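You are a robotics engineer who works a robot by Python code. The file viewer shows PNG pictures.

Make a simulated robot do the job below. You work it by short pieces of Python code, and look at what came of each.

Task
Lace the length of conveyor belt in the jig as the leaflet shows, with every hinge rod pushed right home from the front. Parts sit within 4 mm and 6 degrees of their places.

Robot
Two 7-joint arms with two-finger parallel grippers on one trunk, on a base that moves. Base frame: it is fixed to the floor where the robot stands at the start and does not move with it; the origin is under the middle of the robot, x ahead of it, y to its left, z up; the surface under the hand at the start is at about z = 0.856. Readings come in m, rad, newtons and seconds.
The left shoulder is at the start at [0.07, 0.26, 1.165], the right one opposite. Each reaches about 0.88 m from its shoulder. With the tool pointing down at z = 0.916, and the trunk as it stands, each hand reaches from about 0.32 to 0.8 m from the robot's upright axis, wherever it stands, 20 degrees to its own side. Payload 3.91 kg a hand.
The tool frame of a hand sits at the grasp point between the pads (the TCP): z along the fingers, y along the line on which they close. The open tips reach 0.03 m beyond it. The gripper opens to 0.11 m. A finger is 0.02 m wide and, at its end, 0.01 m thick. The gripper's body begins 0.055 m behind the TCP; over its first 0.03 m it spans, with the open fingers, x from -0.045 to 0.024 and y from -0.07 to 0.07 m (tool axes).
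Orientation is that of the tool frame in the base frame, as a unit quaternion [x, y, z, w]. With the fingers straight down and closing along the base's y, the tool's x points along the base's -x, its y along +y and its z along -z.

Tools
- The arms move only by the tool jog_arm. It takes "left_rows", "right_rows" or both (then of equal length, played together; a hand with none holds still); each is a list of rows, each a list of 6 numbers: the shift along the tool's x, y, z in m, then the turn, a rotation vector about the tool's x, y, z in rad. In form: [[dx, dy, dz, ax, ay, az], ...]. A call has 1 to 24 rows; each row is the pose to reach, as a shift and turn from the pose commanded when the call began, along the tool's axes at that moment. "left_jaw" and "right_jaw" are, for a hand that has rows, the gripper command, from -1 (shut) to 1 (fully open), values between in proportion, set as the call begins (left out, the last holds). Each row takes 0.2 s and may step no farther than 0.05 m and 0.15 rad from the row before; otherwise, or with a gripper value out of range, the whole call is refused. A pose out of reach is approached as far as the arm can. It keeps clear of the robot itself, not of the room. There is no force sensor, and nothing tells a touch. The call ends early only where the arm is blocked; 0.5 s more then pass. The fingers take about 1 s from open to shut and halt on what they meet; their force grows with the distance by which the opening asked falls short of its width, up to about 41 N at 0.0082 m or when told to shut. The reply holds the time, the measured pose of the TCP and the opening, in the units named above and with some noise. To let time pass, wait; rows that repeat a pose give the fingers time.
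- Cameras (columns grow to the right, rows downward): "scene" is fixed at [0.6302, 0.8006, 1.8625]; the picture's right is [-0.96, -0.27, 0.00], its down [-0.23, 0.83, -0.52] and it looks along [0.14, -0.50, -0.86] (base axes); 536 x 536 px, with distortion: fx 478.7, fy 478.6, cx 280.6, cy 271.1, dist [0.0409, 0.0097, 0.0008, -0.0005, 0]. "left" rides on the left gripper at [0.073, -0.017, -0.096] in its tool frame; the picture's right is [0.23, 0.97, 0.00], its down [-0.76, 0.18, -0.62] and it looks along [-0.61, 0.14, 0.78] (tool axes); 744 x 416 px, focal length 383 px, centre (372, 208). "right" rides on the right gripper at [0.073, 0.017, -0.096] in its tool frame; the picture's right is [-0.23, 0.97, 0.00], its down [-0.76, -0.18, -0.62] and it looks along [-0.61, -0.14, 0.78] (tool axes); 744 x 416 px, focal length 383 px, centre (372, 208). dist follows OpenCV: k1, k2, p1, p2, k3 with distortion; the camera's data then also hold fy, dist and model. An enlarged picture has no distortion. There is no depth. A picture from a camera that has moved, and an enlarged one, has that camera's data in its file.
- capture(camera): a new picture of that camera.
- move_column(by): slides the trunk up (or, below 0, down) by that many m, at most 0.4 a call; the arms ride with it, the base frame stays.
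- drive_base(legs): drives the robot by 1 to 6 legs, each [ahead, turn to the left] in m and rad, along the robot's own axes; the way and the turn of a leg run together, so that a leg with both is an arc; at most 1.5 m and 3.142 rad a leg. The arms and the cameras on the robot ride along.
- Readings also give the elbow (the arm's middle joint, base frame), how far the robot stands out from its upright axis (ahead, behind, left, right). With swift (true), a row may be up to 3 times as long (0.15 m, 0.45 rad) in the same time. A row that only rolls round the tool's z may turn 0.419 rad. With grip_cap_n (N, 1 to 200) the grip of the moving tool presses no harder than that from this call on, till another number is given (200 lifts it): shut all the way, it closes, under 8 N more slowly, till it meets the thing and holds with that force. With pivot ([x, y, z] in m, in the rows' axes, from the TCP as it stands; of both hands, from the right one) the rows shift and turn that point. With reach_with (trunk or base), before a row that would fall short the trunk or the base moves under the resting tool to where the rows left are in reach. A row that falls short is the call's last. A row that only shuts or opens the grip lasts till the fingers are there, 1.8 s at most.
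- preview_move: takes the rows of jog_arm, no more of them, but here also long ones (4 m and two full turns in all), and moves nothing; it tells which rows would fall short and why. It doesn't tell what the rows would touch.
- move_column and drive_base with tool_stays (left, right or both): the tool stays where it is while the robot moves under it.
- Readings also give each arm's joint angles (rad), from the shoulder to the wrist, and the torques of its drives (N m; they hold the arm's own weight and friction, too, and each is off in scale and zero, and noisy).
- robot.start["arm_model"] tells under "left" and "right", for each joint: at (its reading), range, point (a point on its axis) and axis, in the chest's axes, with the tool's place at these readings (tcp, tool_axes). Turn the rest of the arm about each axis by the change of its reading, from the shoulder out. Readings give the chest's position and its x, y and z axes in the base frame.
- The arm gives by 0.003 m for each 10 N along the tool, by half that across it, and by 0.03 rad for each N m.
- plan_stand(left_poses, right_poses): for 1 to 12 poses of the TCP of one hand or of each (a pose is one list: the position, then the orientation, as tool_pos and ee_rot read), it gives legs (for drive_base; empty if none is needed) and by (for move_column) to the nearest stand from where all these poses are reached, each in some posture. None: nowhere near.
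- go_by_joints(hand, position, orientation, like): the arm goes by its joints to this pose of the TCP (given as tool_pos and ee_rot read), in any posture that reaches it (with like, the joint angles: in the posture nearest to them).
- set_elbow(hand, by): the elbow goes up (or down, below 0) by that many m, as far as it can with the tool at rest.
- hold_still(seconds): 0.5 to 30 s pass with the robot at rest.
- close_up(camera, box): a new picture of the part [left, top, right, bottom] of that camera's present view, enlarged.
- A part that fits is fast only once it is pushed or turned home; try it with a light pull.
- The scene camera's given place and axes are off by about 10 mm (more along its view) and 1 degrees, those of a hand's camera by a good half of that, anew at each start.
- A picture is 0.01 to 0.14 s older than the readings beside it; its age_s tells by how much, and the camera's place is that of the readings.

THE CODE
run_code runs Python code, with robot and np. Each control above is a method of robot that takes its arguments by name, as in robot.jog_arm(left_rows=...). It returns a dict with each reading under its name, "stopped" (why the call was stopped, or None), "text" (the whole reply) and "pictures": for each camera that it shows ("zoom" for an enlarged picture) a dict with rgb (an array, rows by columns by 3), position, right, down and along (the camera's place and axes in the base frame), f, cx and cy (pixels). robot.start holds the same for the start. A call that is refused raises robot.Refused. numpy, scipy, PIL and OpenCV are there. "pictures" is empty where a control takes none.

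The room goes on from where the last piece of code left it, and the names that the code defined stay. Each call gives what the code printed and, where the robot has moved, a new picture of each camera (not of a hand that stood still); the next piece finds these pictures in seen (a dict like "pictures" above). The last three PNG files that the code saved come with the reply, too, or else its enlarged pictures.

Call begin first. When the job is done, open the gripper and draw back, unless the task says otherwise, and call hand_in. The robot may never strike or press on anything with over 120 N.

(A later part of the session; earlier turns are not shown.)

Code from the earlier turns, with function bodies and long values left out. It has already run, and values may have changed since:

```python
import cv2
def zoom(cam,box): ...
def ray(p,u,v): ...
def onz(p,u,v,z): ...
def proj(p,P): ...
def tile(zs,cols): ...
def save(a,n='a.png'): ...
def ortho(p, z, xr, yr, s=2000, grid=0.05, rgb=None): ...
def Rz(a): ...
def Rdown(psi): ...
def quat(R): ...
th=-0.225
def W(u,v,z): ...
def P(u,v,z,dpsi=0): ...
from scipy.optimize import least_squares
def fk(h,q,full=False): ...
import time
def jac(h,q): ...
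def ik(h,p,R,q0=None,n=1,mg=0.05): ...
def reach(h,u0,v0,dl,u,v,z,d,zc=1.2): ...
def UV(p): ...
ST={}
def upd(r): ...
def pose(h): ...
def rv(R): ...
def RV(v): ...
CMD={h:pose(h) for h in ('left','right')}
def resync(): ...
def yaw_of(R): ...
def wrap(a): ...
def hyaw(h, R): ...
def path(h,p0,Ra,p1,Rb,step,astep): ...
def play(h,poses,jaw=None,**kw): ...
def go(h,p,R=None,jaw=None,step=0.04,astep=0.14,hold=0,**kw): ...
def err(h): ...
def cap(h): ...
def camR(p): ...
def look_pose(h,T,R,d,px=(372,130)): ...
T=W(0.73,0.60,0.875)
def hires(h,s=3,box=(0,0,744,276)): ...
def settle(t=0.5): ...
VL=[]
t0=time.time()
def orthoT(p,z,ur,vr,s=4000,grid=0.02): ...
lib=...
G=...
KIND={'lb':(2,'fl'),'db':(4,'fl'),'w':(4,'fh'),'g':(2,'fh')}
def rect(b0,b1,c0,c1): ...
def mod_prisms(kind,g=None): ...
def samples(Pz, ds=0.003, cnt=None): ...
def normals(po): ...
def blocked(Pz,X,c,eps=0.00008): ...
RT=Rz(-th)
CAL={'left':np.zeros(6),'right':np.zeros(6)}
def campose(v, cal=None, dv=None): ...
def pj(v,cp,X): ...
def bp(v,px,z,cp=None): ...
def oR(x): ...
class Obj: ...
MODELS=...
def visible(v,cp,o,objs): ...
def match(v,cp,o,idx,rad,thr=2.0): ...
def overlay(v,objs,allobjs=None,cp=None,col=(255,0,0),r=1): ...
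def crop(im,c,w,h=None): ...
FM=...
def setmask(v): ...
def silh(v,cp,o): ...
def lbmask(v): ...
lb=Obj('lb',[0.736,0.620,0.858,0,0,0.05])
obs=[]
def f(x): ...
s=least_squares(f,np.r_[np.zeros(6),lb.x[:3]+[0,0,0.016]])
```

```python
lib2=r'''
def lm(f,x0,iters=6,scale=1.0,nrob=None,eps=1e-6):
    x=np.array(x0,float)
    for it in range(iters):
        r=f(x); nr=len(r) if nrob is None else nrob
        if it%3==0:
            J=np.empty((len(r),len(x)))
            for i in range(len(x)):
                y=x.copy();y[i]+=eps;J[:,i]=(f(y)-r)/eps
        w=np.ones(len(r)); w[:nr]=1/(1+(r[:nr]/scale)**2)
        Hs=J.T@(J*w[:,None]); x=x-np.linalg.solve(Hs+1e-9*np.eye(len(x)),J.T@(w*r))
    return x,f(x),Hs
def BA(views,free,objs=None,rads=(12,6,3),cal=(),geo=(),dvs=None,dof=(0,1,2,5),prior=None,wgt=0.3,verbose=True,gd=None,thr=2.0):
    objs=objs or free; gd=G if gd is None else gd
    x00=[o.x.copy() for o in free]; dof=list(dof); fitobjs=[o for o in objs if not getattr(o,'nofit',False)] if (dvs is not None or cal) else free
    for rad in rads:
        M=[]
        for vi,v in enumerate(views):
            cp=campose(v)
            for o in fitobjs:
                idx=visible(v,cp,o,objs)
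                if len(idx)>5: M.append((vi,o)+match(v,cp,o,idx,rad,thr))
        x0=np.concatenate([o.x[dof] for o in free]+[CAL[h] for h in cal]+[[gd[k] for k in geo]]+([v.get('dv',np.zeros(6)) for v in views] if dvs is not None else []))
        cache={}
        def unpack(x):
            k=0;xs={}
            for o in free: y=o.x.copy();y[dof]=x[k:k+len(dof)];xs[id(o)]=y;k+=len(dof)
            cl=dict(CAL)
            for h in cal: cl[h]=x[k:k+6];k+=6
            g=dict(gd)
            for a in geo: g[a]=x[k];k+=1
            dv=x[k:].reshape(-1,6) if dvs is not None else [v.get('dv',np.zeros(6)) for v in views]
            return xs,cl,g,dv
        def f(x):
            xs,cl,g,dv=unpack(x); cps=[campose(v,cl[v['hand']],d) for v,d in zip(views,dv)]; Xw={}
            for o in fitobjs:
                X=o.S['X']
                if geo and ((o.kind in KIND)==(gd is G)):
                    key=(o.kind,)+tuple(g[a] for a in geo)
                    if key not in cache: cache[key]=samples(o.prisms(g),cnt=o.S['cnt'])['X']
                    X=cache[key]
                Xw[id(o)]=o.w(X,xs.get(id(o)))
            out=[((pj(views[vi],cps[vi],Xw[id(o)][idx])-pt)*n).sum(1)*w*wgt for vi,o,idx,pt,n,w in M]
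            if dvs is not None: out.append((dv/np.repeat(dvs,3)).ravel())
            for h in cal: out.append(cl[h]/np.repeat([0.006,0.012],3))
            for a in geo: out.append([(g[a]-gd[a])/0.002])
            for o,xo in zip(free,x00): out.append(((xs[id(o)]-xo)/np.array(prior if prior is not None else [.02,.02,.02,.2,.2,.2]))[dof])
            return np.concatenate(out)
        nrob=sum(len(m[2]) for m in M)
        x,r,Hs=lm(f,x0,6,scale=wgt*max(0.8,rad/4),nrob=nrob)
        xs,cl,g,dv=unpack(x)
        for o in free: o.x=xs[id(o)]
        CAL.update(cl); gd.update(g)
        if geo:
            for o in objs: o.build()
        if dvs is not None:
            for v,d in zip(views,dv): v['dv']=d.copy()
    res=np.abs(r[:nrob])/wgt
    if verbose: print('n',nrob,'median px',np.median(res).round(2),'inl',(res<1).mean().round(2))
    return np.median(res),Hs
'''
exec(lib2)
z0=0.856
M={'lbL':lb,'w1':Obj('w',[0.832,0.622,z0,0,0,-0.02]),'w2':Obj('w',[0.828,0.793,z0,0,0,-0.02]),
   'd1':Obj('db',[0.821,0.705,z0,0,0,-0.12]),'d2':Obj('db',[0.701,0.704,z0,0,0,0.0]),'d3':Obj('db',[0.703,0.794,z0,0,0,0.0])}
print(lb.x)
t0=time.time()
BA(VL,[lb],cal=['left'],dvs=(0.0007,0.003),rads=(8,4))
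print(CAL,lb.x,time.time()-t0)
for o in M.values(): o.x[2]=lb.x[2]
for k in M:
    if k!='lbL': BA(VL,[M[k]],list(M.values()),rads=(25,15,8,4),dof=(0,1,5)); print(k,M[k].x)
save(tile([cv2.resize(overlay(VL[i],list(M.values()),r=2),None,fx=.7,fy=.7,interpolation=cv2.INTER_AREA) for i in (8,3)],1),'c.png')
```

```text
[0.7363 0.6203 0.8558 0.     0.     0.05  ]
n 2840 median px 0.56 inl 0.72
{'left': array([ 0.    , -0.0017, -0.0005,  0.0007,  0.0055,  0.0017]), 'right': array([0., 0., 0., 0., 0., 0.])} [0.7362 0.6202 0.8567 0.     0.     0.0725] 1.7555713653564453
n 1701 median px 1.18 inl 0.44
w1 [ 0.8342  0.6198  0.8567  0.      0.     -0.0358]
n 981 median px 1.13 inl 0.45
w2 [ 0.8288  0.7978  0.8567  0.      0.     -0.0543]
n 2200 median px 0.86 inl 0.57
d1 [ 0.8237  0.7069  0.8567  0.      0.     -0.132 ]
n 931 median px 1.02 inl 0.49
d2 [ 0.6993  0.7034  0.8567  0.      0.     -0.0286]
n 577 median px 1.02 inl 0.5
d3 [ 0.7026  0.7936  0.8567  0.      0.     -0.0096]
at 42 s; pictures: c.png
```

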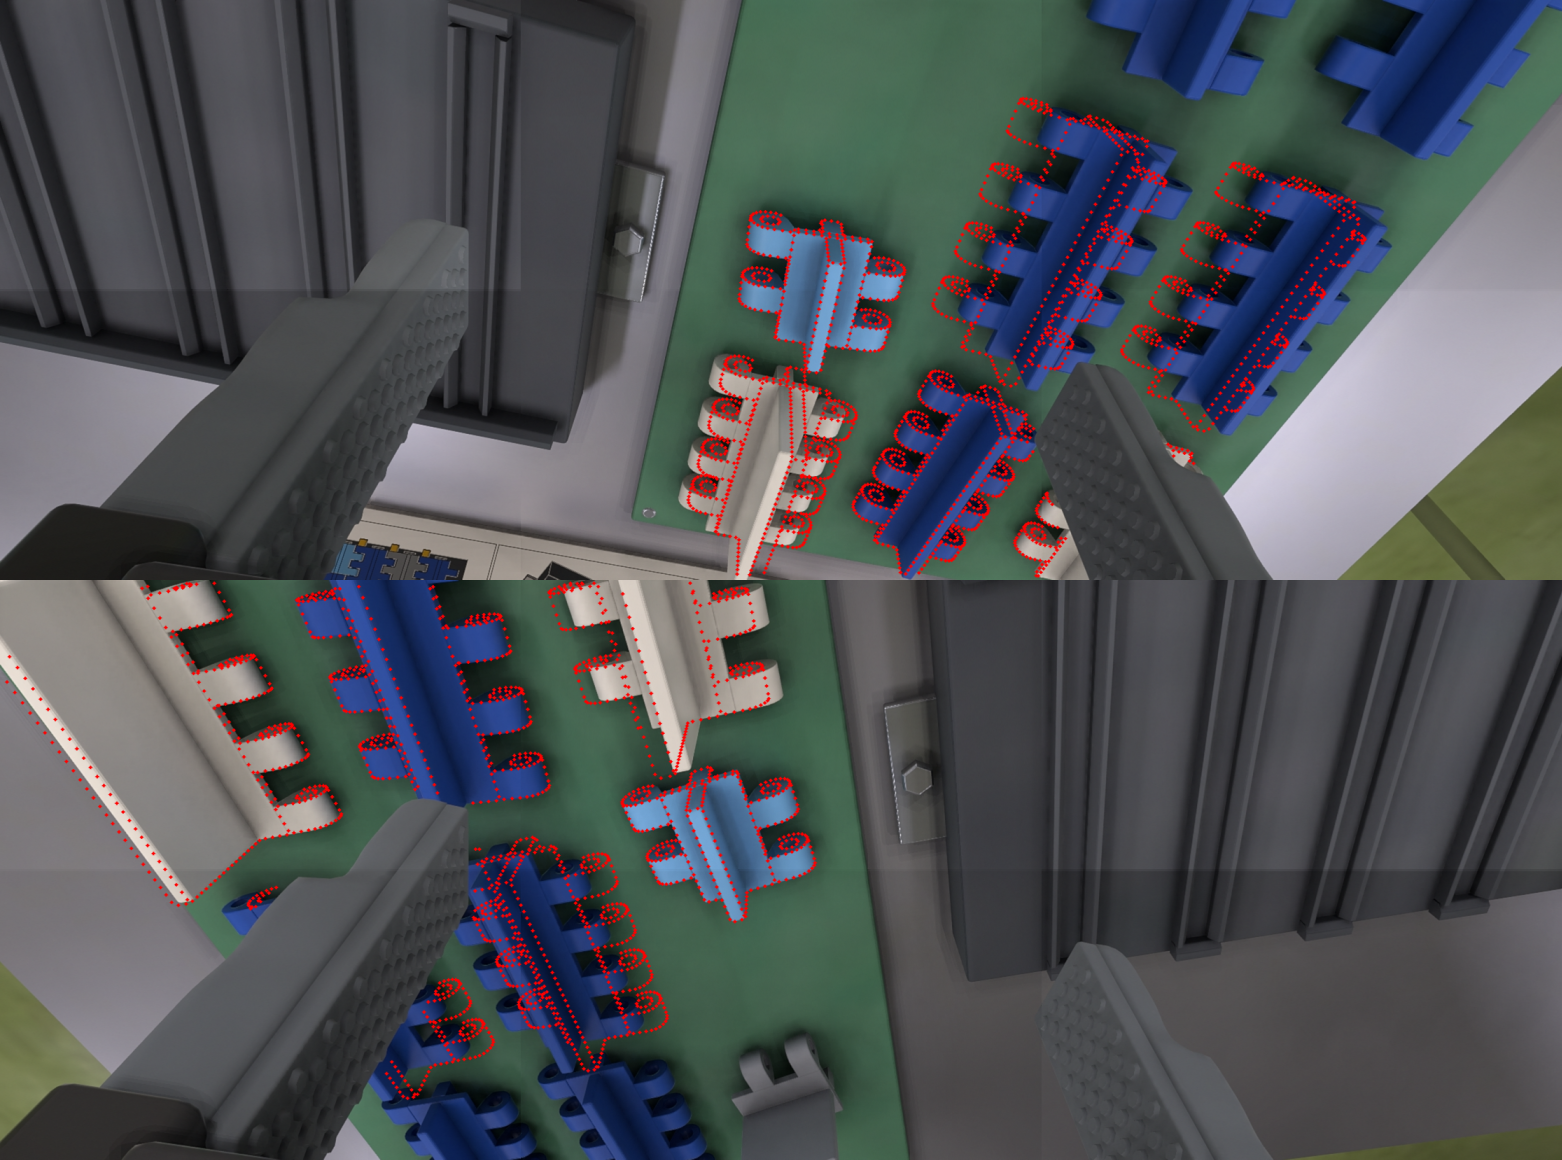

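```python
lib3=r'''
def gradims(v):
    if 'gr' not in v:
        L=cv2.GaussianBlur(np.log(v['rgb'].astype(np.float32)+20)*60,(0,0),1.0)
        gx=cv2.Sobel(L,cv2.CV_32F,1,0)/8; gy=cv2.Sobel(L,cv2.CV_32F,0,1)/8
        v['gr']=np.stack([cv2.GaussianBlur(np.minimum(np.linalg.norm(gx*np.cos(a)+gy*np.sin(a),axis=2),8)**2,(0,0),2.5)**0.5 for a in np.arange(6)*np.pi/6]).astype(np.float16)
    return v['gr']
def search(views,o,objs,du=0.016,dv=0.016,dyaw=0.15,dz=0,st=0.001,sy=0.025):
    D=np.stack(np.meshgrid(np.arange(-du,du+1e-6,st),np.arange(-dv,dv+1e-6,st),np.arange(-dz,dz+1e-6,st),indexing='ij'),-1).reshape(-1,3)
    best=(-1,None); vis=[(v,campose(v)) for v in views]; vis=[(v,cp,visible(v,cp,o,objs)) for v,cp in vis]
    for yw in np.arange(-dyaw,dyaw+1e-6,sy):
        x=o.x.copy();x[5]+=yw; sc_=np.zeros(len(D));N=0
        for v,cp,idx in vis:
            if len(idx)<10: continue
            idx=idx[::max(1,len(idx)//200)]
            X=o.w(o.S['X'][idx],x); t=pj(v,cp,o.w(o.S['X'][idx]+1e-4*o.S['T'][idx],x))-pj(v,cp,X)
            b=np.round((np.arctan2(t[:,1],t[:,0])+np.pi/2)/(np.pi/6)).astype(int)%6
            uv=np.round(pj(v,cp,X[None]+D[:,None])).astype(int); g=gradims(v)
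            sc_+=g[b[None],np.clip(uv[...,1],0,g.shape[1]-1),np.clip(uv[...,0],0,g.shape[2]-1)].astype(np.float32).sum(1);N+=len(idx)
        j=sc_.argmax()
        if N and sc_[j]/N>best[0]: x[:3]+=D[j]; best=(sc_[j]/N,x)
    if best[1] is not None: o.x=best[1]
    return best[0]
'''
exec(lib3)
t0=time.time()
M['d2'].x[1]+=0.008;M['d3'].x[1]+=0.008
for k in M:
    if k!='lbL':
        print(k,search(VL,M[k],list(M.values())),end=' '); BA(VL,[M[k]],list(M.values()),rads=(8,4),dof=(0,1,5)); print(M[k].x)
print(time.time()-t0)
ML=list(M.values())
e,Hs=BA(VL,ML,cal=['left'],dvs=(0.0007,0.003),rads=(8,5,3),geo=['end','kw','ph','pt','R','hr','ft','fl','fh','fe','kh'])
print(time.time()-t0)
print(CAL,{k:round(v*1000,2) for k,v in G.items()})
for k in M: print(k,M[k].x)
for v in VL:
    pt,Rt=v['tool']; cp=campose(v,np.zeros(6),np.zeros(6))
    print((v['dv']*1000).round(1), (RT@(pt+Rt@np.array([0.073,-0.017,-0.096]))-cp[0])*1000)
```

```text
w1 4.959479040450293 n 3221 median px 0.83 inl 0.58
[ 0.8341  0.6146  0.8567  0.      0.     -0.035 ]
w2 4.498189228525519 n 1003 median px 0.94 inl 0.53
[ 0.829   0.7981  0.8567  0.      0.     -0.0574]
d1 5.277657885070241 n 2203 median px 0.86 inl 0.57
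[ 0.8237  0.7069  0.8567  0.      0.     -0.1321]
d2 5.08864327898865 n 3140 median px 0.82 inl 0.58
[ 0.6997  0.7149  0.8567  0.      0.     -0.0338]
d3 4.973367073474436 n 1684 median px 1.04 inl 0.48
[ 0.7027  0.8059  0.8567  0.      0.     -0.0063]
30.838130950927734
n 14309 median px 0.31 inl 0.87
50.26896047592163
{'left': array([-0.0007, -0.004 , -0.0007, -0.0076,  0.009 , -0.0036]), 'right': array([0., 0., 0., 0., 0., 0.])} {'end': np.float64(0.31), 'kw': np.float64(11.64), 'ph': np.float64(15.73), 'pt': np.float64(4.08), 'R': np.float64(7.79), 'hr': np.float64(3.72), 'ft': np.float64(2.75), 'fl': np.float64(21.31), 'fh': np.float64(46.85), 'fe': np.float64(0.57), 'kh': np.float64(3.97), 'hy': 25.0, 'slot': 12.5}
lbL [0.7361 0.6201 0.8574 0.     0.     0.0807]
w1 [ 0.834   0.6151  0.8575  0.      0.     -0.0272]
w2 [ 0.8274  0.7981  0.8575  0.      0.     -0.0491]
d1 [ 0.8228  0.7071  0.8575  0.      0.     -0.1246]
d2 [ 0.6989  0.7143  0.8576  0.      0.     -0.0271]
d3 [0.7013 0.8053 0.8575 0.     0.     0.0009]
[-0.  -0.2  0.3 -0.7 -0.3  0.3] [0.3542 0.0142 0.9002]
[-0.2 -0.1  0.2  0.5  1.  -1.8] [0.929  0.9699 0.2274]
[ 0.8 -0.  -0.   0.6 -1.8  1.4] [2.5066 0.5907 0.0656]
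[-0.5  0.1 -0.7 -1.7  1.1  0.1] [ 1.8426  0.7834 -1.767 ]
[ 0.4 -0.1 -0.3 -1.3 -0.5 -0.4] [ 2.4084 -0.6331  0.8092]
[ 0.1  0.2  0.1 -0.   0.4 -0.2] [-0.2374  0.6681 -0.4856]
[-0.4 -0.6 -0.4 -0.4  2.1 -0.3] [0.0066 0.5044 0.1326]
[-0.3  0.3  0.   0.8  0.4  0.9] [-0.0441  0.6978  1.    ]
[ 0.3  0.3  0.6  1.1 -1.4  0.4] [1.7958 0.0418 1.0659]
[-0.2  0.1  0.2 -0.7 -0.6 -0.6] [ 0.7163 -0.4227 -0.6546]
at 42 s; pictures: none, as the robot has not moved
```

```python
def view_at(h,Tuv,yw,d,tilt=(0,0,0),px=(372,130),zmin=0.99,s=3,**kw):
    R=Rdown(th+yw)@RV(tilt); p=look_pose(h,W(*Tuv),R,d,px)
    assert p[2]>=zmin,('low',p)
    go(h,p,R,hold=1,**kw); settle(); v=hires(h,s); setmask(v)
    print(UV(p),err(h),np.round(ST[h+'_joint angles'],2)); return v
def sv(im,n,k=0.7):
    im=im['rgb'] if isinstance(im,dict) else im
    save(cv2.resize(im,None,fx=k,fy=k,interpolation=cv2.INTER_AREA if k<1 else cv2.INTER_CUBIC),n)
VJ=[]
go('left',W(0.66,0.55,1.03),Rdown(th-0.2))
VJ.append(view_at('left',(0.735,0.45,0.89),-0.2,0.23))
VJ.append(view_at('left',(0.745,0.42,0.89),-1.75,0.24))
zz=[zoom('left',b) for b in ([140,60,326,164],[420,60,606,164])]
VJ.append(view_at('left',(0.745,0.43,0.89),-3.3,0.25))
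sv(tile(VJ[:2],1),'a.png'); sv(VJ[2],'b.png')
```

```text
[0.7083 0.4492 0.9993] [-0.9 -3.1  0.7 -2.  -4.  -0.4] [ 2.08  0.31 -2.07  1.73 -1.16  0.42  2.77]
[0.7434 0.4512 1.0082] [-0.4 -2.1  0.4 -1.5  4.2  2.8] [ 2.12  0.24 -2.21  1.57 -1.07  0.54  1.13]
[0.7807 0.4325 1.0171] [ 1.8 -0.8 -0.2 -2.1  1.9  1.2] [ 2.09  0.13 -2.25  1.34 -1.1   0.64 -0.53]
at 52 s; pictures: scene, left, a.png, b.png
```

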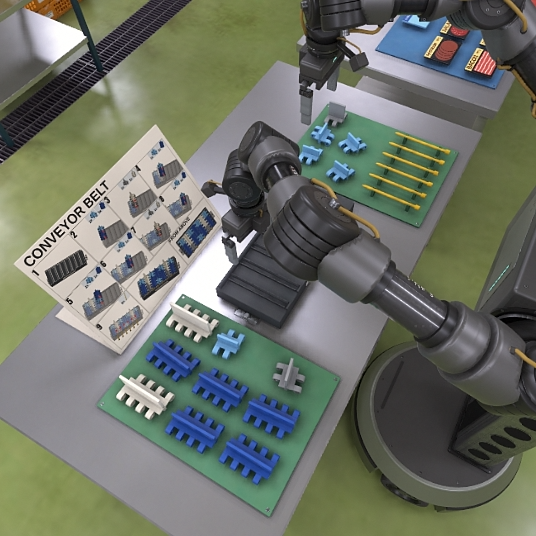

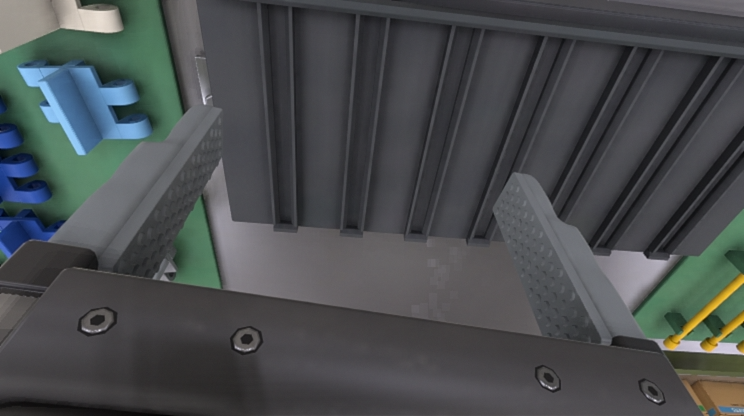

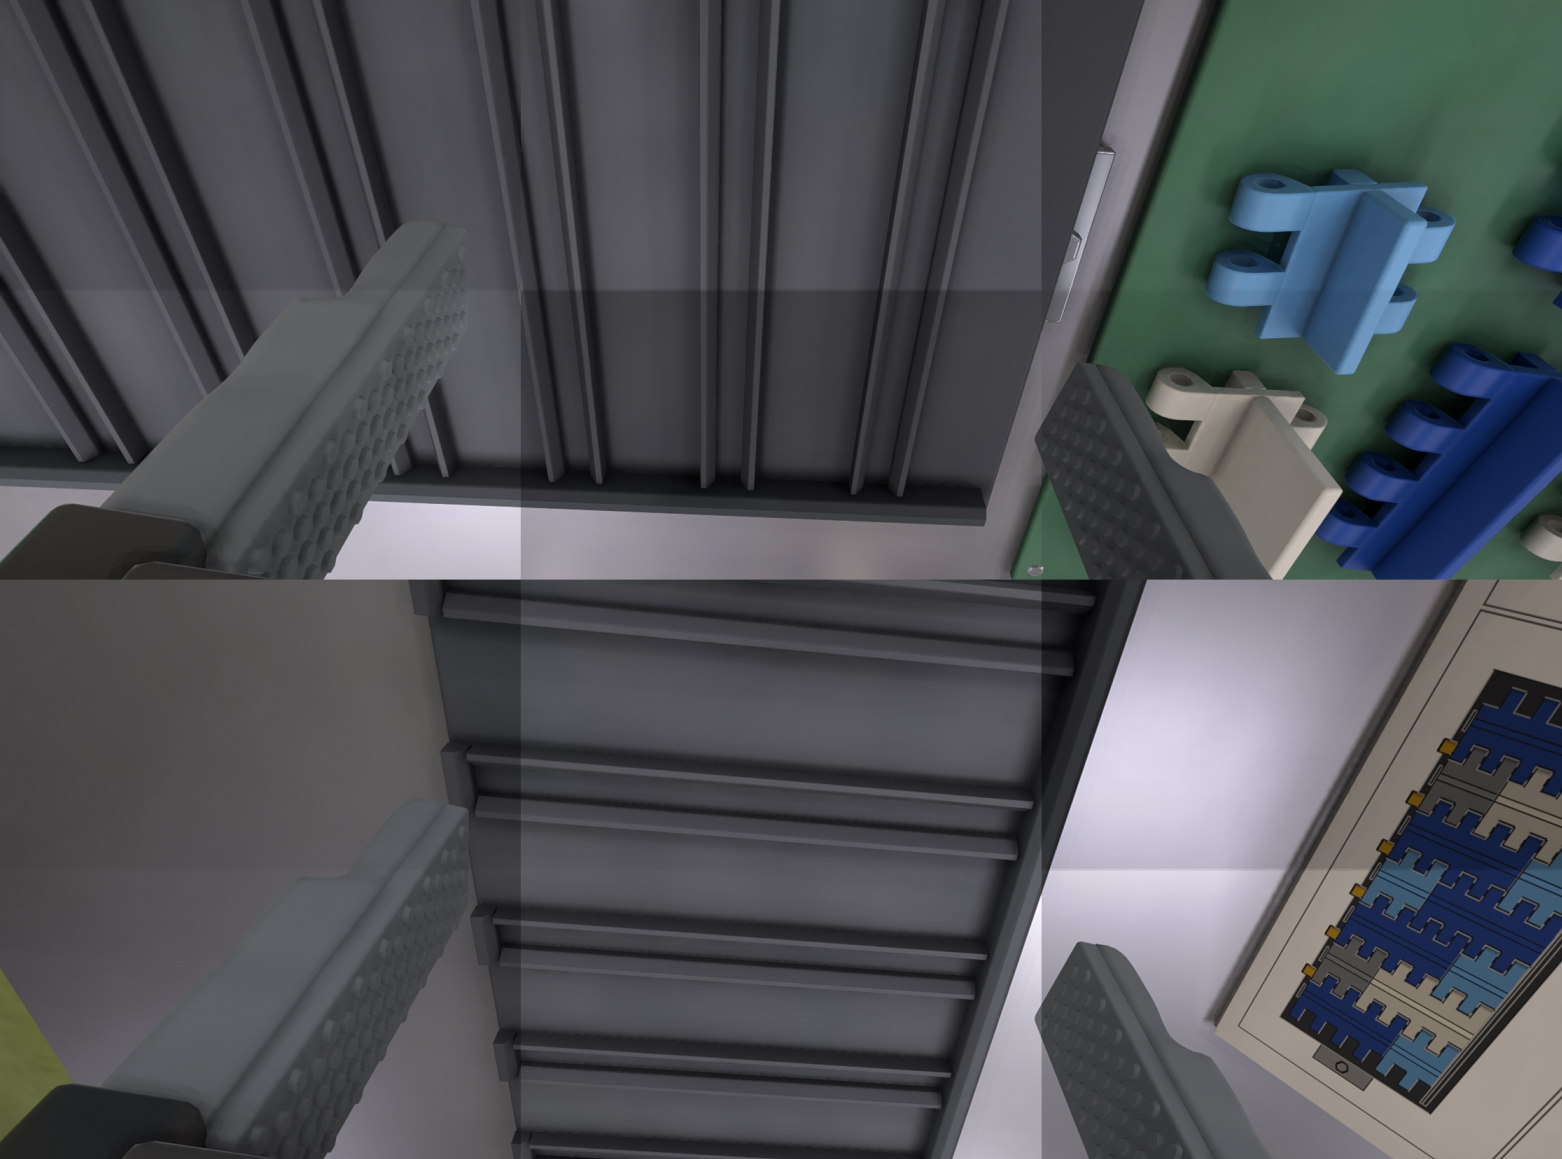

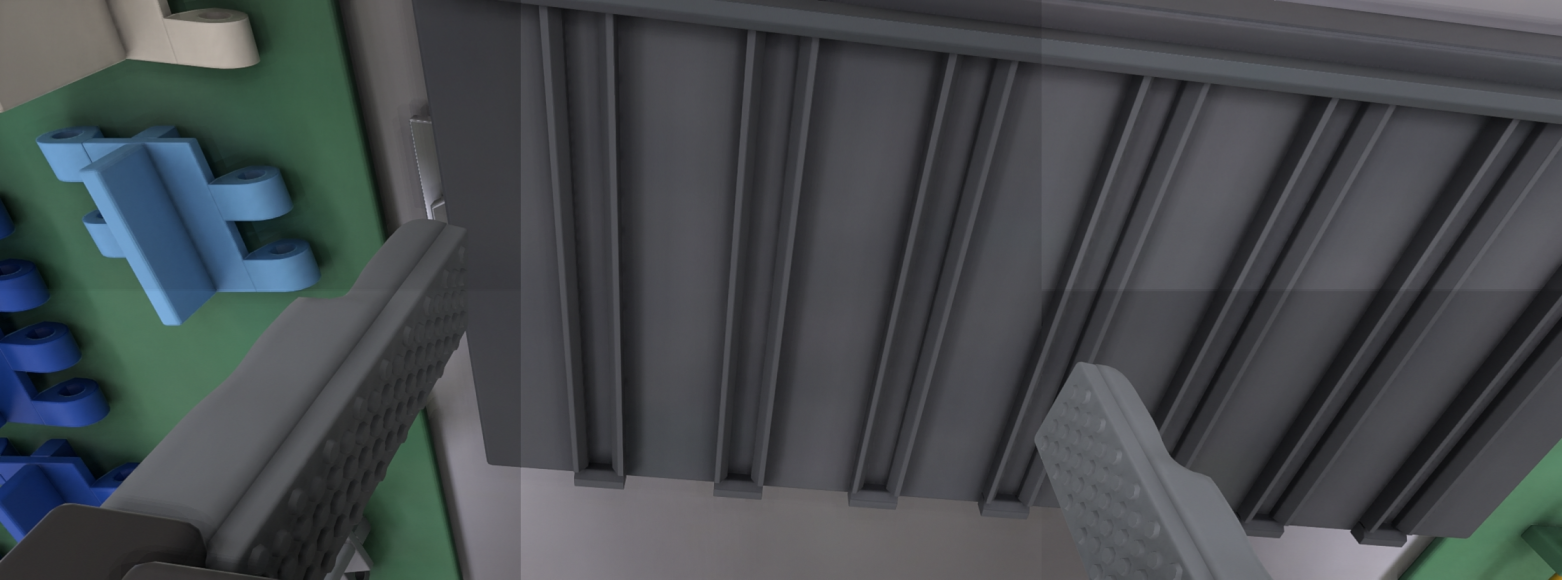

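```python
def enh(im,k=3):
    f=im.astype(np.float32); lo,hi=np.percentile(f,1),np.percentile(f,90)
    return cv2.resize(np.clip((f-lo)/(hi-lo)*220,0,255).astype(np.uint8),None,fx=k,fy=k,interpolation=cv2.INTER_CUBIC)
cs=[crop(VL[-1]['rgb'],(470,140),200),crop(VL[-1]['rgb'],(180,120),200),crop(VL[2]['rgb'],(1700,120),200),crop(VJ[1]['rgb'],(680,290),200),crop(VL[2]['rgb'],(1460,700),200),crop(VL[-1]['rgb'],(760,610),200)]
save(tile([enh(c) for c in cs],3),'a.png')
save(np.hstack([orthoT(VJ[1],0.888,(0.62,0.86),(0.34,0.55),3500,0.01),orthoT(VJ[2],0.888,(0.62,0.86),(0.34,0.55),3500,0.01)]),'b.png')
```

```text
at 52 s; pictures: a.png, b.png
```

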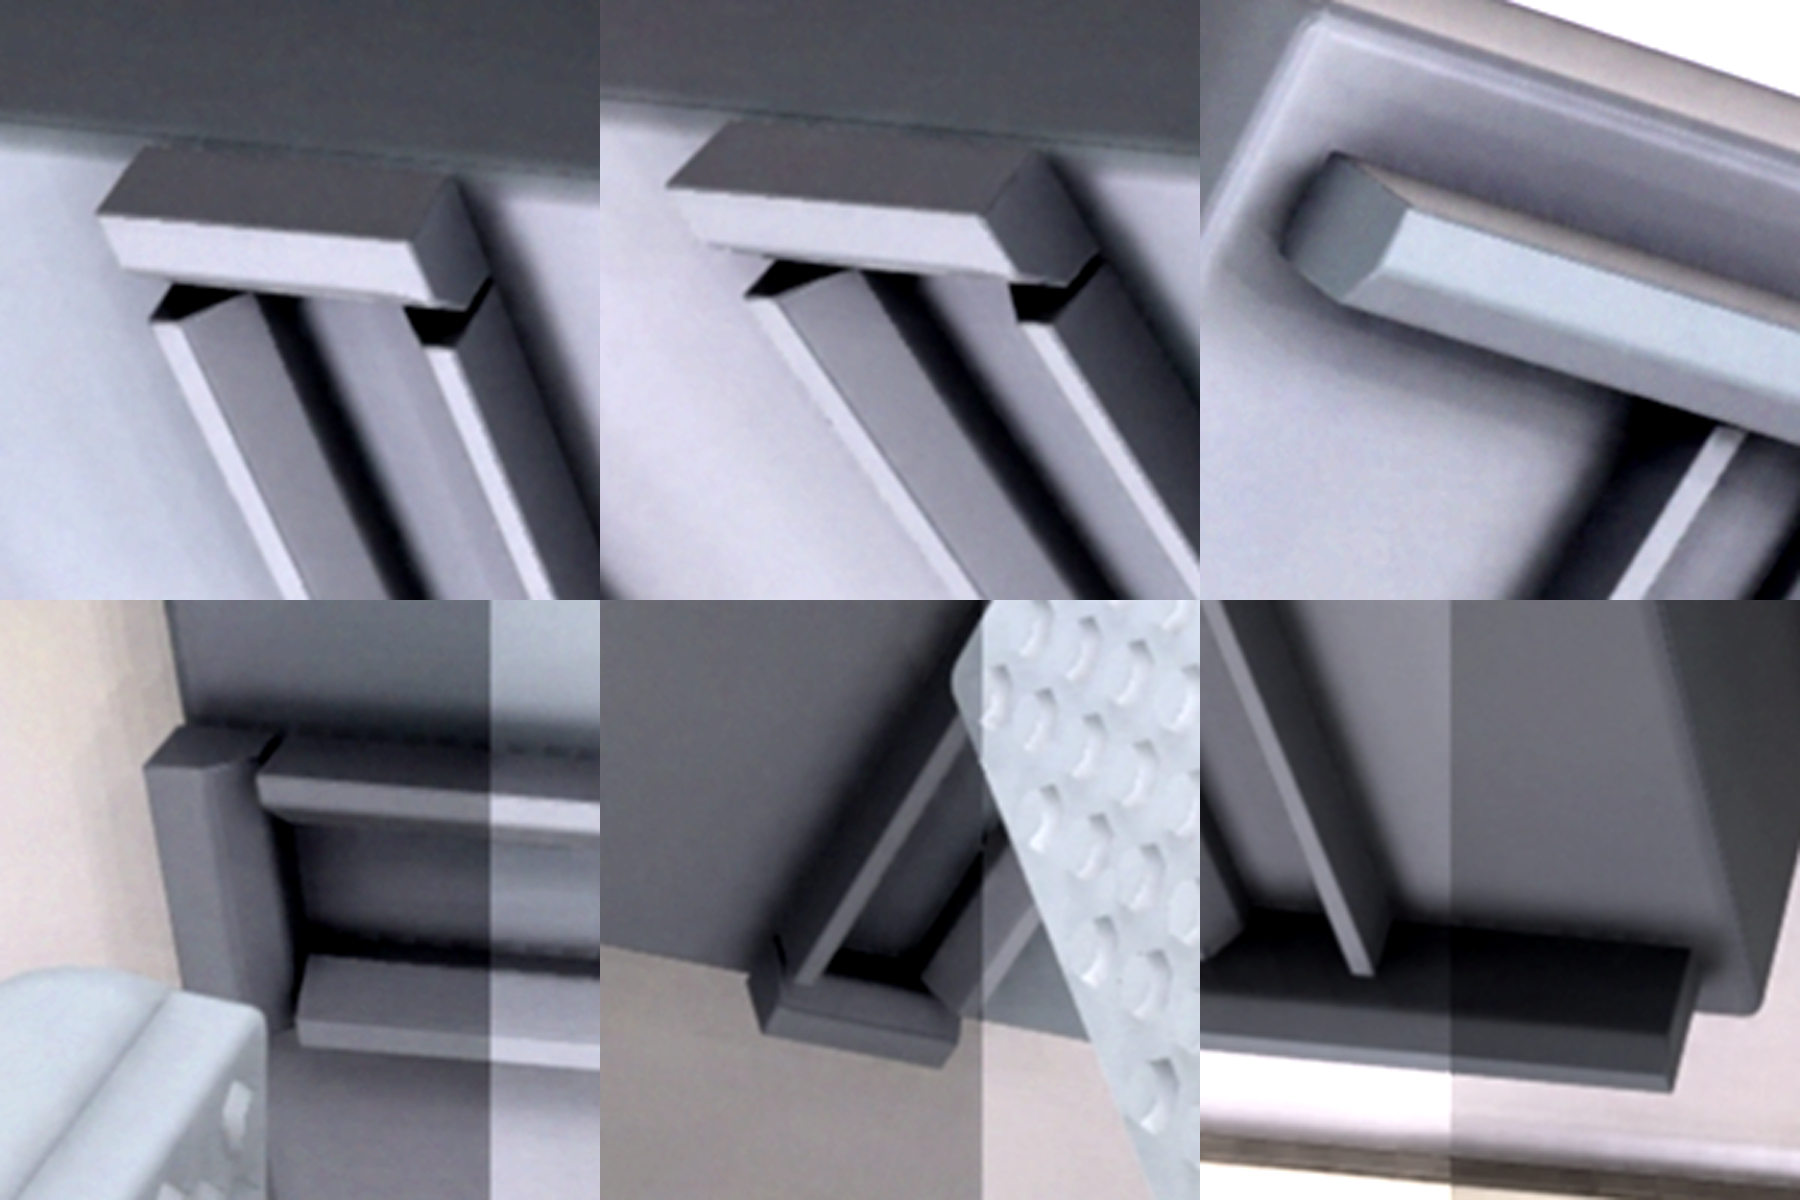

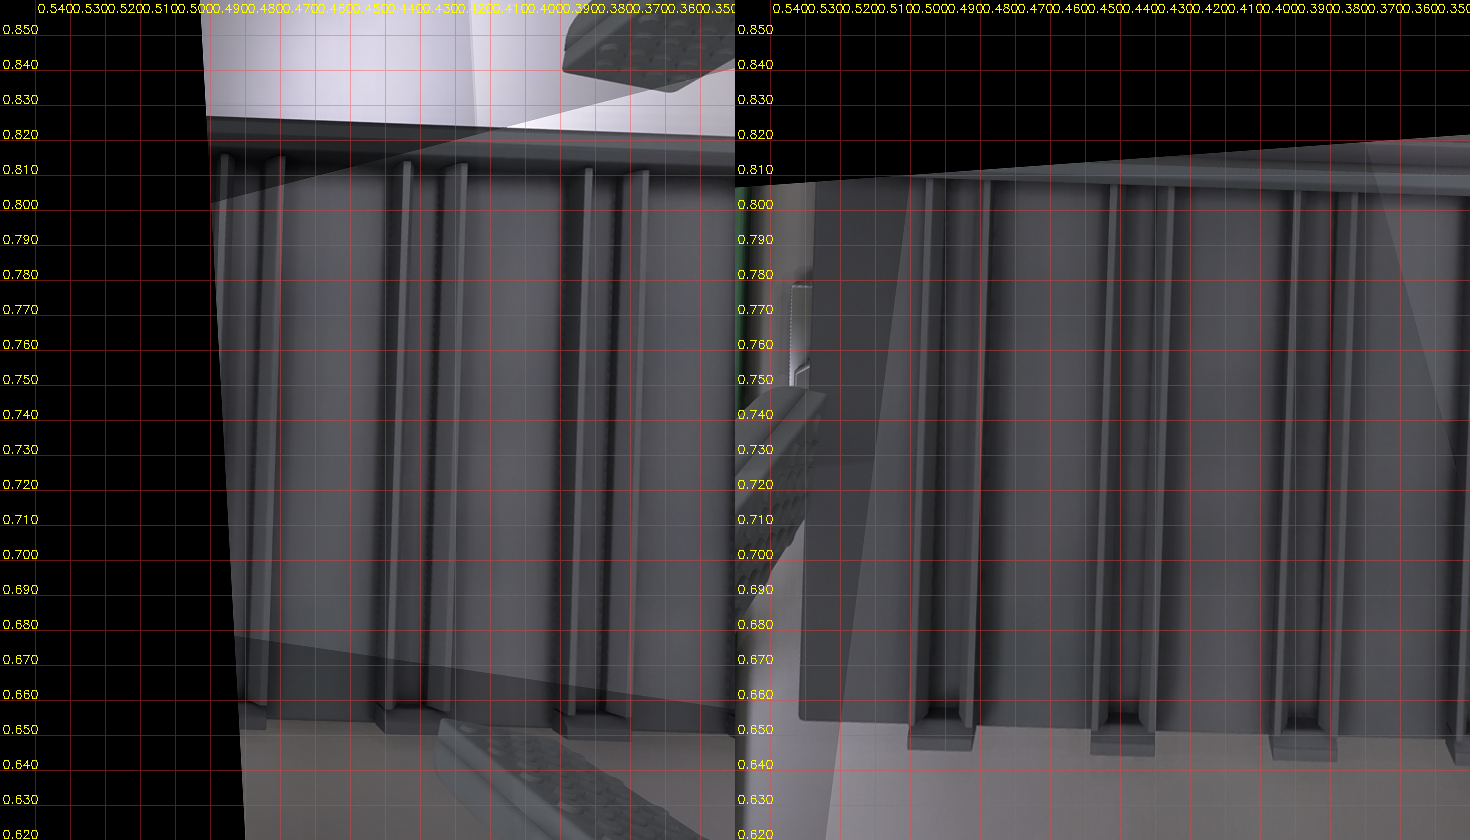

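```python
GJ=dict(go=0.009,gt=0.007,gi=0.0045,rh=0.009,rc=0.004,ra=0.075,pitch=0.05,
        wi=0.0755,wt=0.0785,wo=0.083,wh=0.014,wc=0.009,wl=0.186,
        li=0.0755,lt=0.078,lo=0.081,lh=0.009,lc=0.005,lw=0.009,
        bf=0.081,bb=0.09,bl=0.191,bh=0.03)
def jig_prisms(g=None):
    g=GJ if (g is None or 'go' not in g) else g
    Pz=[dict(poly=rect(-g['bl'],g['bl'],-g['bh'],0),a=(-g['bf'],g['bb']),skip=[0,1],skipe=[0])]
    for i in range(7):
        b=(3-i)*g['pitch']
        for s in (1,-1):
            po=np.array([[g['gi'],0],[g['go'],0],[g['go'],g['rh']],[g['gt'],g['rh']],[g['gi'],g['rc']]]);po[:,0]=b+s*po[:,0]
            Pz.append(dict(poly=po,a=(-g['ra'],g['ra']),skip=[0,1,4],skipe=[0,1,2,3,4]))
        Pz.append(dict(poly=np.array([[-g['li'],0],[-g['lo'],0],[-g['lo'],g['lh']],[-g['lt'],g['lh']],[-g['li'],g['lc']]]),a=(b-g['lw'],b+g['lw']),swap=1,skip=[0,1,4],skipe=[0,4]))
    Pz.append(dict(poly=np.array([[g['wi'],0],[g['wo'],0],[g['wo'],g['wh']],[g['wt'],g['wh']],[g['wi'],g['wc']]]),a=(-g['wl'],g['wl']),swap=1,skip=[0,1],skipe=[0]))
    return Pz
MODELS['jig']=jig_prisms
jig=Obj('jig',[0.7305,0.337,0.8865,0,0,-0.032])
for v in VJ: BA([v],[],ML,dvs=(0.0007,0.002),rads=(6,3)); print((v['dv']*1000).round(1))
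VA=VJ+VL
print(search(VA,jig,[jig],du=0.004,dv=0.004,dz=0.004,dyaw=0.01,sy=0.005),jig.x)
BA(VA,[jig],rads=(8,5),thr=0.8)
BA(VA,[jig],rads=(8,6,4,3),thr=0.8,geo=['go','gt','ra','wi','wo','wt','wh','wc','wl','lt','lo','lh','lw','bf','bb','bl','rh'],gd=GJ)
print(jig.x,{k:round(float(v)*1000,2) for k,v in GJ.items()})
def ov2(v,objs,allobjs=None):
    q=dict(v); q['rgb']=(255*(v['rgb']/255.)**0.7).astype(np.uint8); return overlay(q,objs,allobjs)
save(np.vstack([ov2(VJ[1],[jig])[:600,500:1800],ov2(VL[2],[jig])[:,932:]]),'a.png')
```

```text
n 378 median px 0.92 inl 0.55
[ 0.1  0.3  0.1 -0.1  0.2  0.6]
numpy/_core/fromnumeric.py:3860: RuntimeWarning: Mean of empty slice.
  return _methods._mean(a, axis=axis, dtype=dtype,
numpy/_core/_methods.py:144: RuntimeWarning: invalid value encountered in scalar divide
  ret = ret.dtype.type(ret / rcount)
<string>:59: RuntimeWarning: Mean of empty slice.
n 0 median px nan inl nan
[0. 0. 0. 0. 0. 0.]
n 396 median px 0.51 inl 0.78
[-0.9  0.9  0.1  1.1  0.9 -1. ]
4.028083723292933 [ 0.7315  0.34    0.8825  0.      0.     -0.027 ]
n 5057 median px 1.67 inl 0.31
n 4535 median px 0.87 inl 0.56
[ 0.732   0.3393  0.8813  0.      0.     -0.0279] {'go': 8.34, 'gt': 6.57, 'gi': 4.5, 'rh': 9.19, 'rc': 4.0, 'ra': 74.9, 'pitch': 50.0, 'wi': 74.83, 'wt': 77.91, 'wo': 82.63, 'wh': 15.39, 'wc': 11.16, 'wl': 186.2, 'li': 75.5, 'lt': 77.85, 'lo': 81.43, 'lh': 9.99, 'lc': 5.0, 'lw': 8.41, 'bf': 82.13, 'bb': 88.75, 'bl': 191.77, 'bh': 30.0}
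at 52 s; pictures: a.png
```

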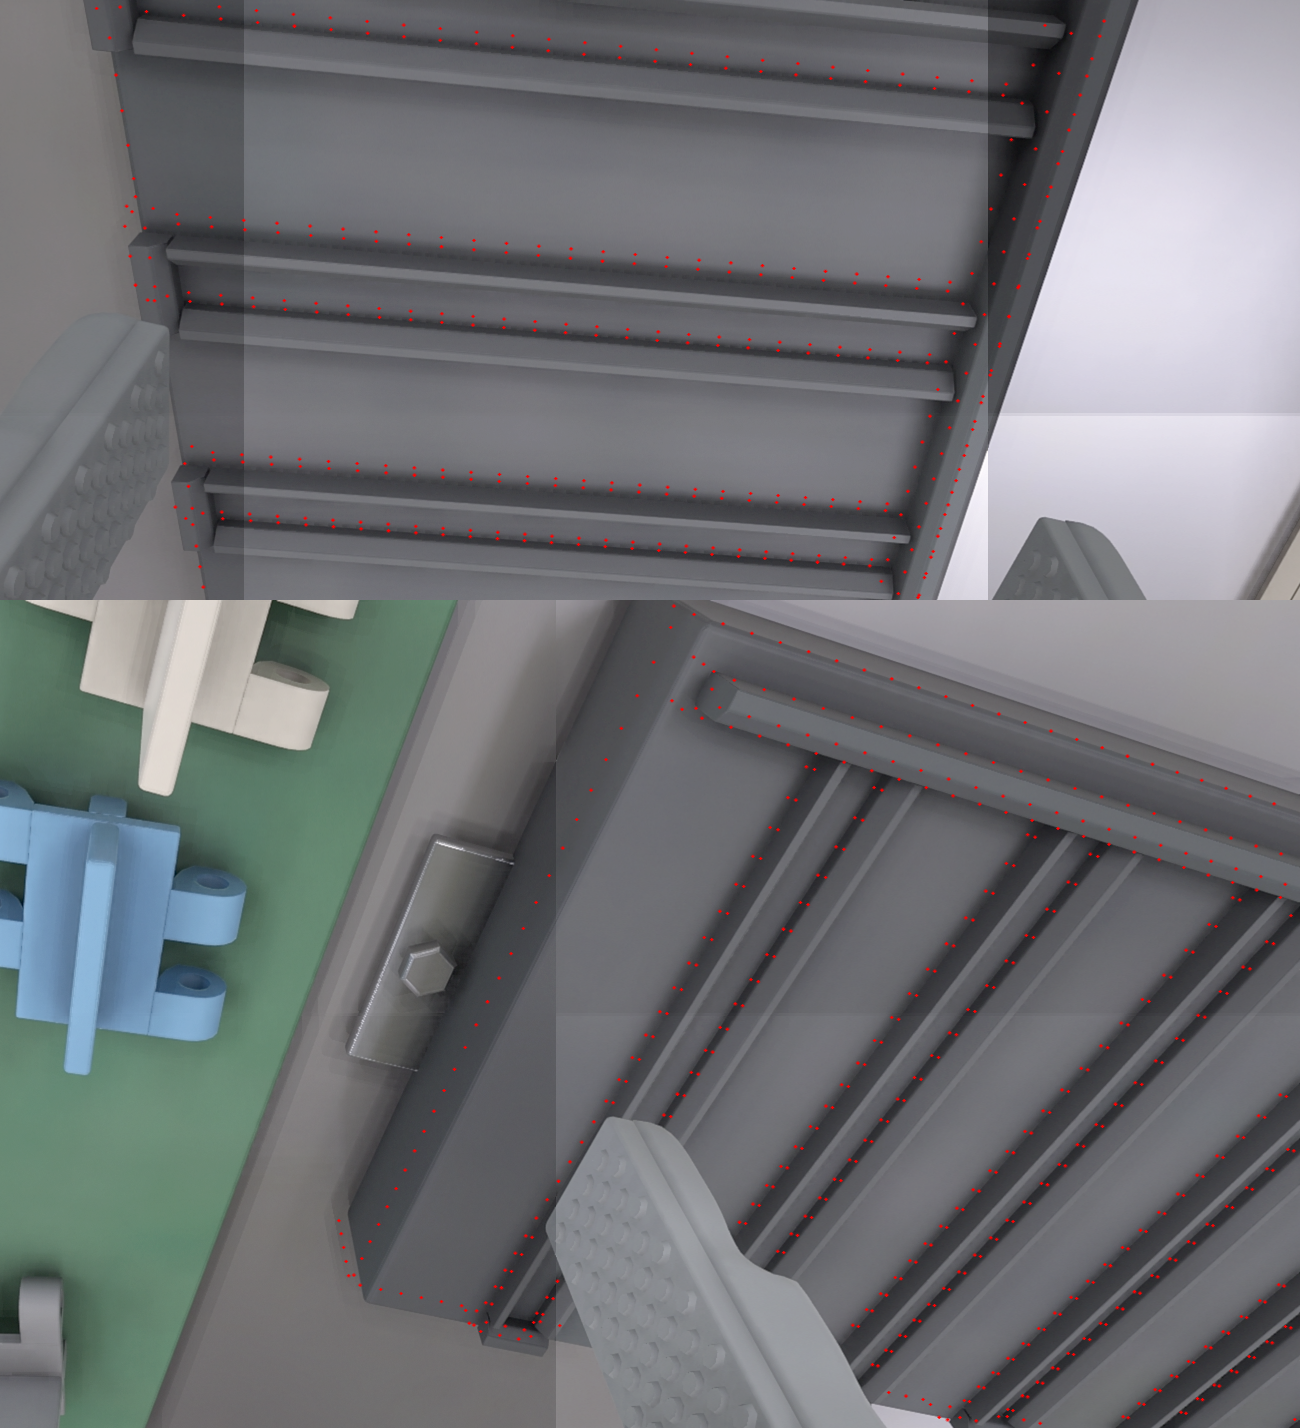

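```python
def tri(obs):
    A=np.zeros((3,3));b=np.zeros(3)
    for v,px in obs:
        c,R=campose(v); d=R@np.array([(px[0]-v['cx'])/v['f'],(px[1]-v['cy'])/v['f'],1]);d/=np.linalg.norm(d)
        Q=np.eye(3)-np.outer(d,d);A+=Q;b+=Q@c
    X=np.linalg.solve(A,b); return X,[np.round(pj(v,campose(v),X)-px,1) for v,px in obs]
print('front-left top corner',tri([(VL[2],(1298,700)),(VL[-1],(714,115)),(VJ[2],(487/.7,463/.7))]))
print('wall left end, outer top',tri([(VL[2],(1670,90)),(VL[-1],(817,673)),(VJ[0],(984/.7,525/.7))]))
print('lip1 outer top, +v end',tri([(VL[2],(1415,745)),(VL[-1],(506,120)),(VJ[2],(576/.7,485/.7))]))
print('lip1 outer top, -v end',tri([(VL[2],(1477,755)),(VL[-1],(403,110)),(VJ[2],(624/.7,488/.7))]))
print('lip2 outer top, +v end',tri([(VJ[1],(628,245)),(VL[-1],(207,92)),(VJ[2],(714/.7,495/.7))]))
```

```text
front-left top corner (array([0.6571, 0.5305, 0.8895]), [array([-0.9, -0. ]), array([-1.3,  0.3]), array([ 0.1, -0.4])])
wall left end, outer top (array([0.8201, 0.5211, 0.903 ]), [array([ 5.6, -4.1]), array([-1.8,  1.4]), array([ 4.3, -4.5])])
lip1 outer top, +v end (array([0.6556, 0.4976, 0.897 ]), [array([ 0.8, -0.8]), array([-2.8, -1.6]), array([-2.1, -0.1])])
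lip1 outer top, -v end (array([0.6555, 0.48  , 0.8968]), [array([-0.8, -0.4]), array([-3.1, -0.1]), array([-0.7, -0.6])])
lip2 outer top, +v end (array([0.6552, 0.4468, 0.8969]), [array([-4.3, -5.7]), array([-4.1,  2.6]), array([ 1.9, -2.4])])
at 52 s; pictures: none, as the robot has not moved
```

```python
GJ.update(go=0.009,gt=0.007,gi=0.0045,rh=0.007,rc=0.003,ra=0.075,wi=0.0755,wt=0.078,wo=0.083,wh=0.014,wc=0.009,wl=0.186,lt=0.078,lo=0.081,lh=0.007,lc=0.003,lw=0.009,bf=0.081,bb=0.09,bl=0.191,bh=0.035)
jig=Obj('jig',[0.7322,0.3365,0.890,0,0,-0.028])
for v in VJ: v['dv']=np.zeros(6)
print(search(VL,jig,[jig],du=0.001,dv=0.001,dz=0.001,st=0.0005,dyaw=0.005,sy=0.0025),jig.x)
BA(VL,[jig],rads=(5,4),thr=0.8)
geoJ=['go','gt','ra','wi','wo','wt','wh','wc','wl','lt','lo','lh','lw','bf','bb','bl','rh']
BA(VL,[jig],rads=(5,4,3),thr=0.8,geo=geoJ,gd=GJ)
for v in VJ: BA([v],[],ML+[jig],dvs=(0.0007,0.002),rads=(6,4,3),thr=0.8); print((v['dv']*1000).round(1))
BA(VA,[jig]+ML,rads=(4,3),thr=0.8,geo=geoJ,gd=GJ,cal=['left'],dvs=(0.0006,0.0015))
print(CAL,jig.x,{k:round(float(v)*1000,2) for k,v in GJ.items()})
save(np.vstack([ov2(VJ[1],[jig])[:600,500:1800],ov2(VL[2],[jig])[:,932:]]),'a.png')
```

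```text
4.140081590221774 [ 0.7322  0.3375  0.8905  0.      0.     -0.0255]
n 3473 median px 0.7 inl 0.63
n 3579 median px 0.33 inl 0.87
n 909 median px 0.98 inl 0.5
[ 0.4  0.2  0.1 -0.5 -0.2  2.2]
n 456 median px 0.3 inl 0.83
[-0.8  1.1  1.  -1.   1.1 -0.7]
n 1054 median px 0.81 inl 0.57
[ 0.1 -0.2  0.8  2.   0.9  0.9]
n 20609 median px 0.33 inl 0.83
{'left': array([-0.001 , -0.0044, -0.0005, -0.0081,  0.0102, -0.0053]), 'right': array([0., 0., 0., 0., 0., 0.])} [ 0.7342  0.3372  0.8894  0.      0.     -0.0253] {'go': 8.83, 'gt': 7.03, 'gi': 4.5, 'rh': 7.66, 'rc': 3.0, 'ra': 75.02, 'pitch': 50.0, 'wi': 74.64, 'wt': 77.46, 'wo': 80.64, 'wh': 13.47, 'wc': 10.85, 'wl': 186.84, 'li': 75.5, 'lt': 79.01, 'lo': 82.41, 'lh': 7.59, 'lc': 3.0, 'lw': 8.79, 'bf': 82.23, 'bb': 87.56, 'bl': 191.24, 'bh': 35.0}
at 52 s; pictures: a.png
```

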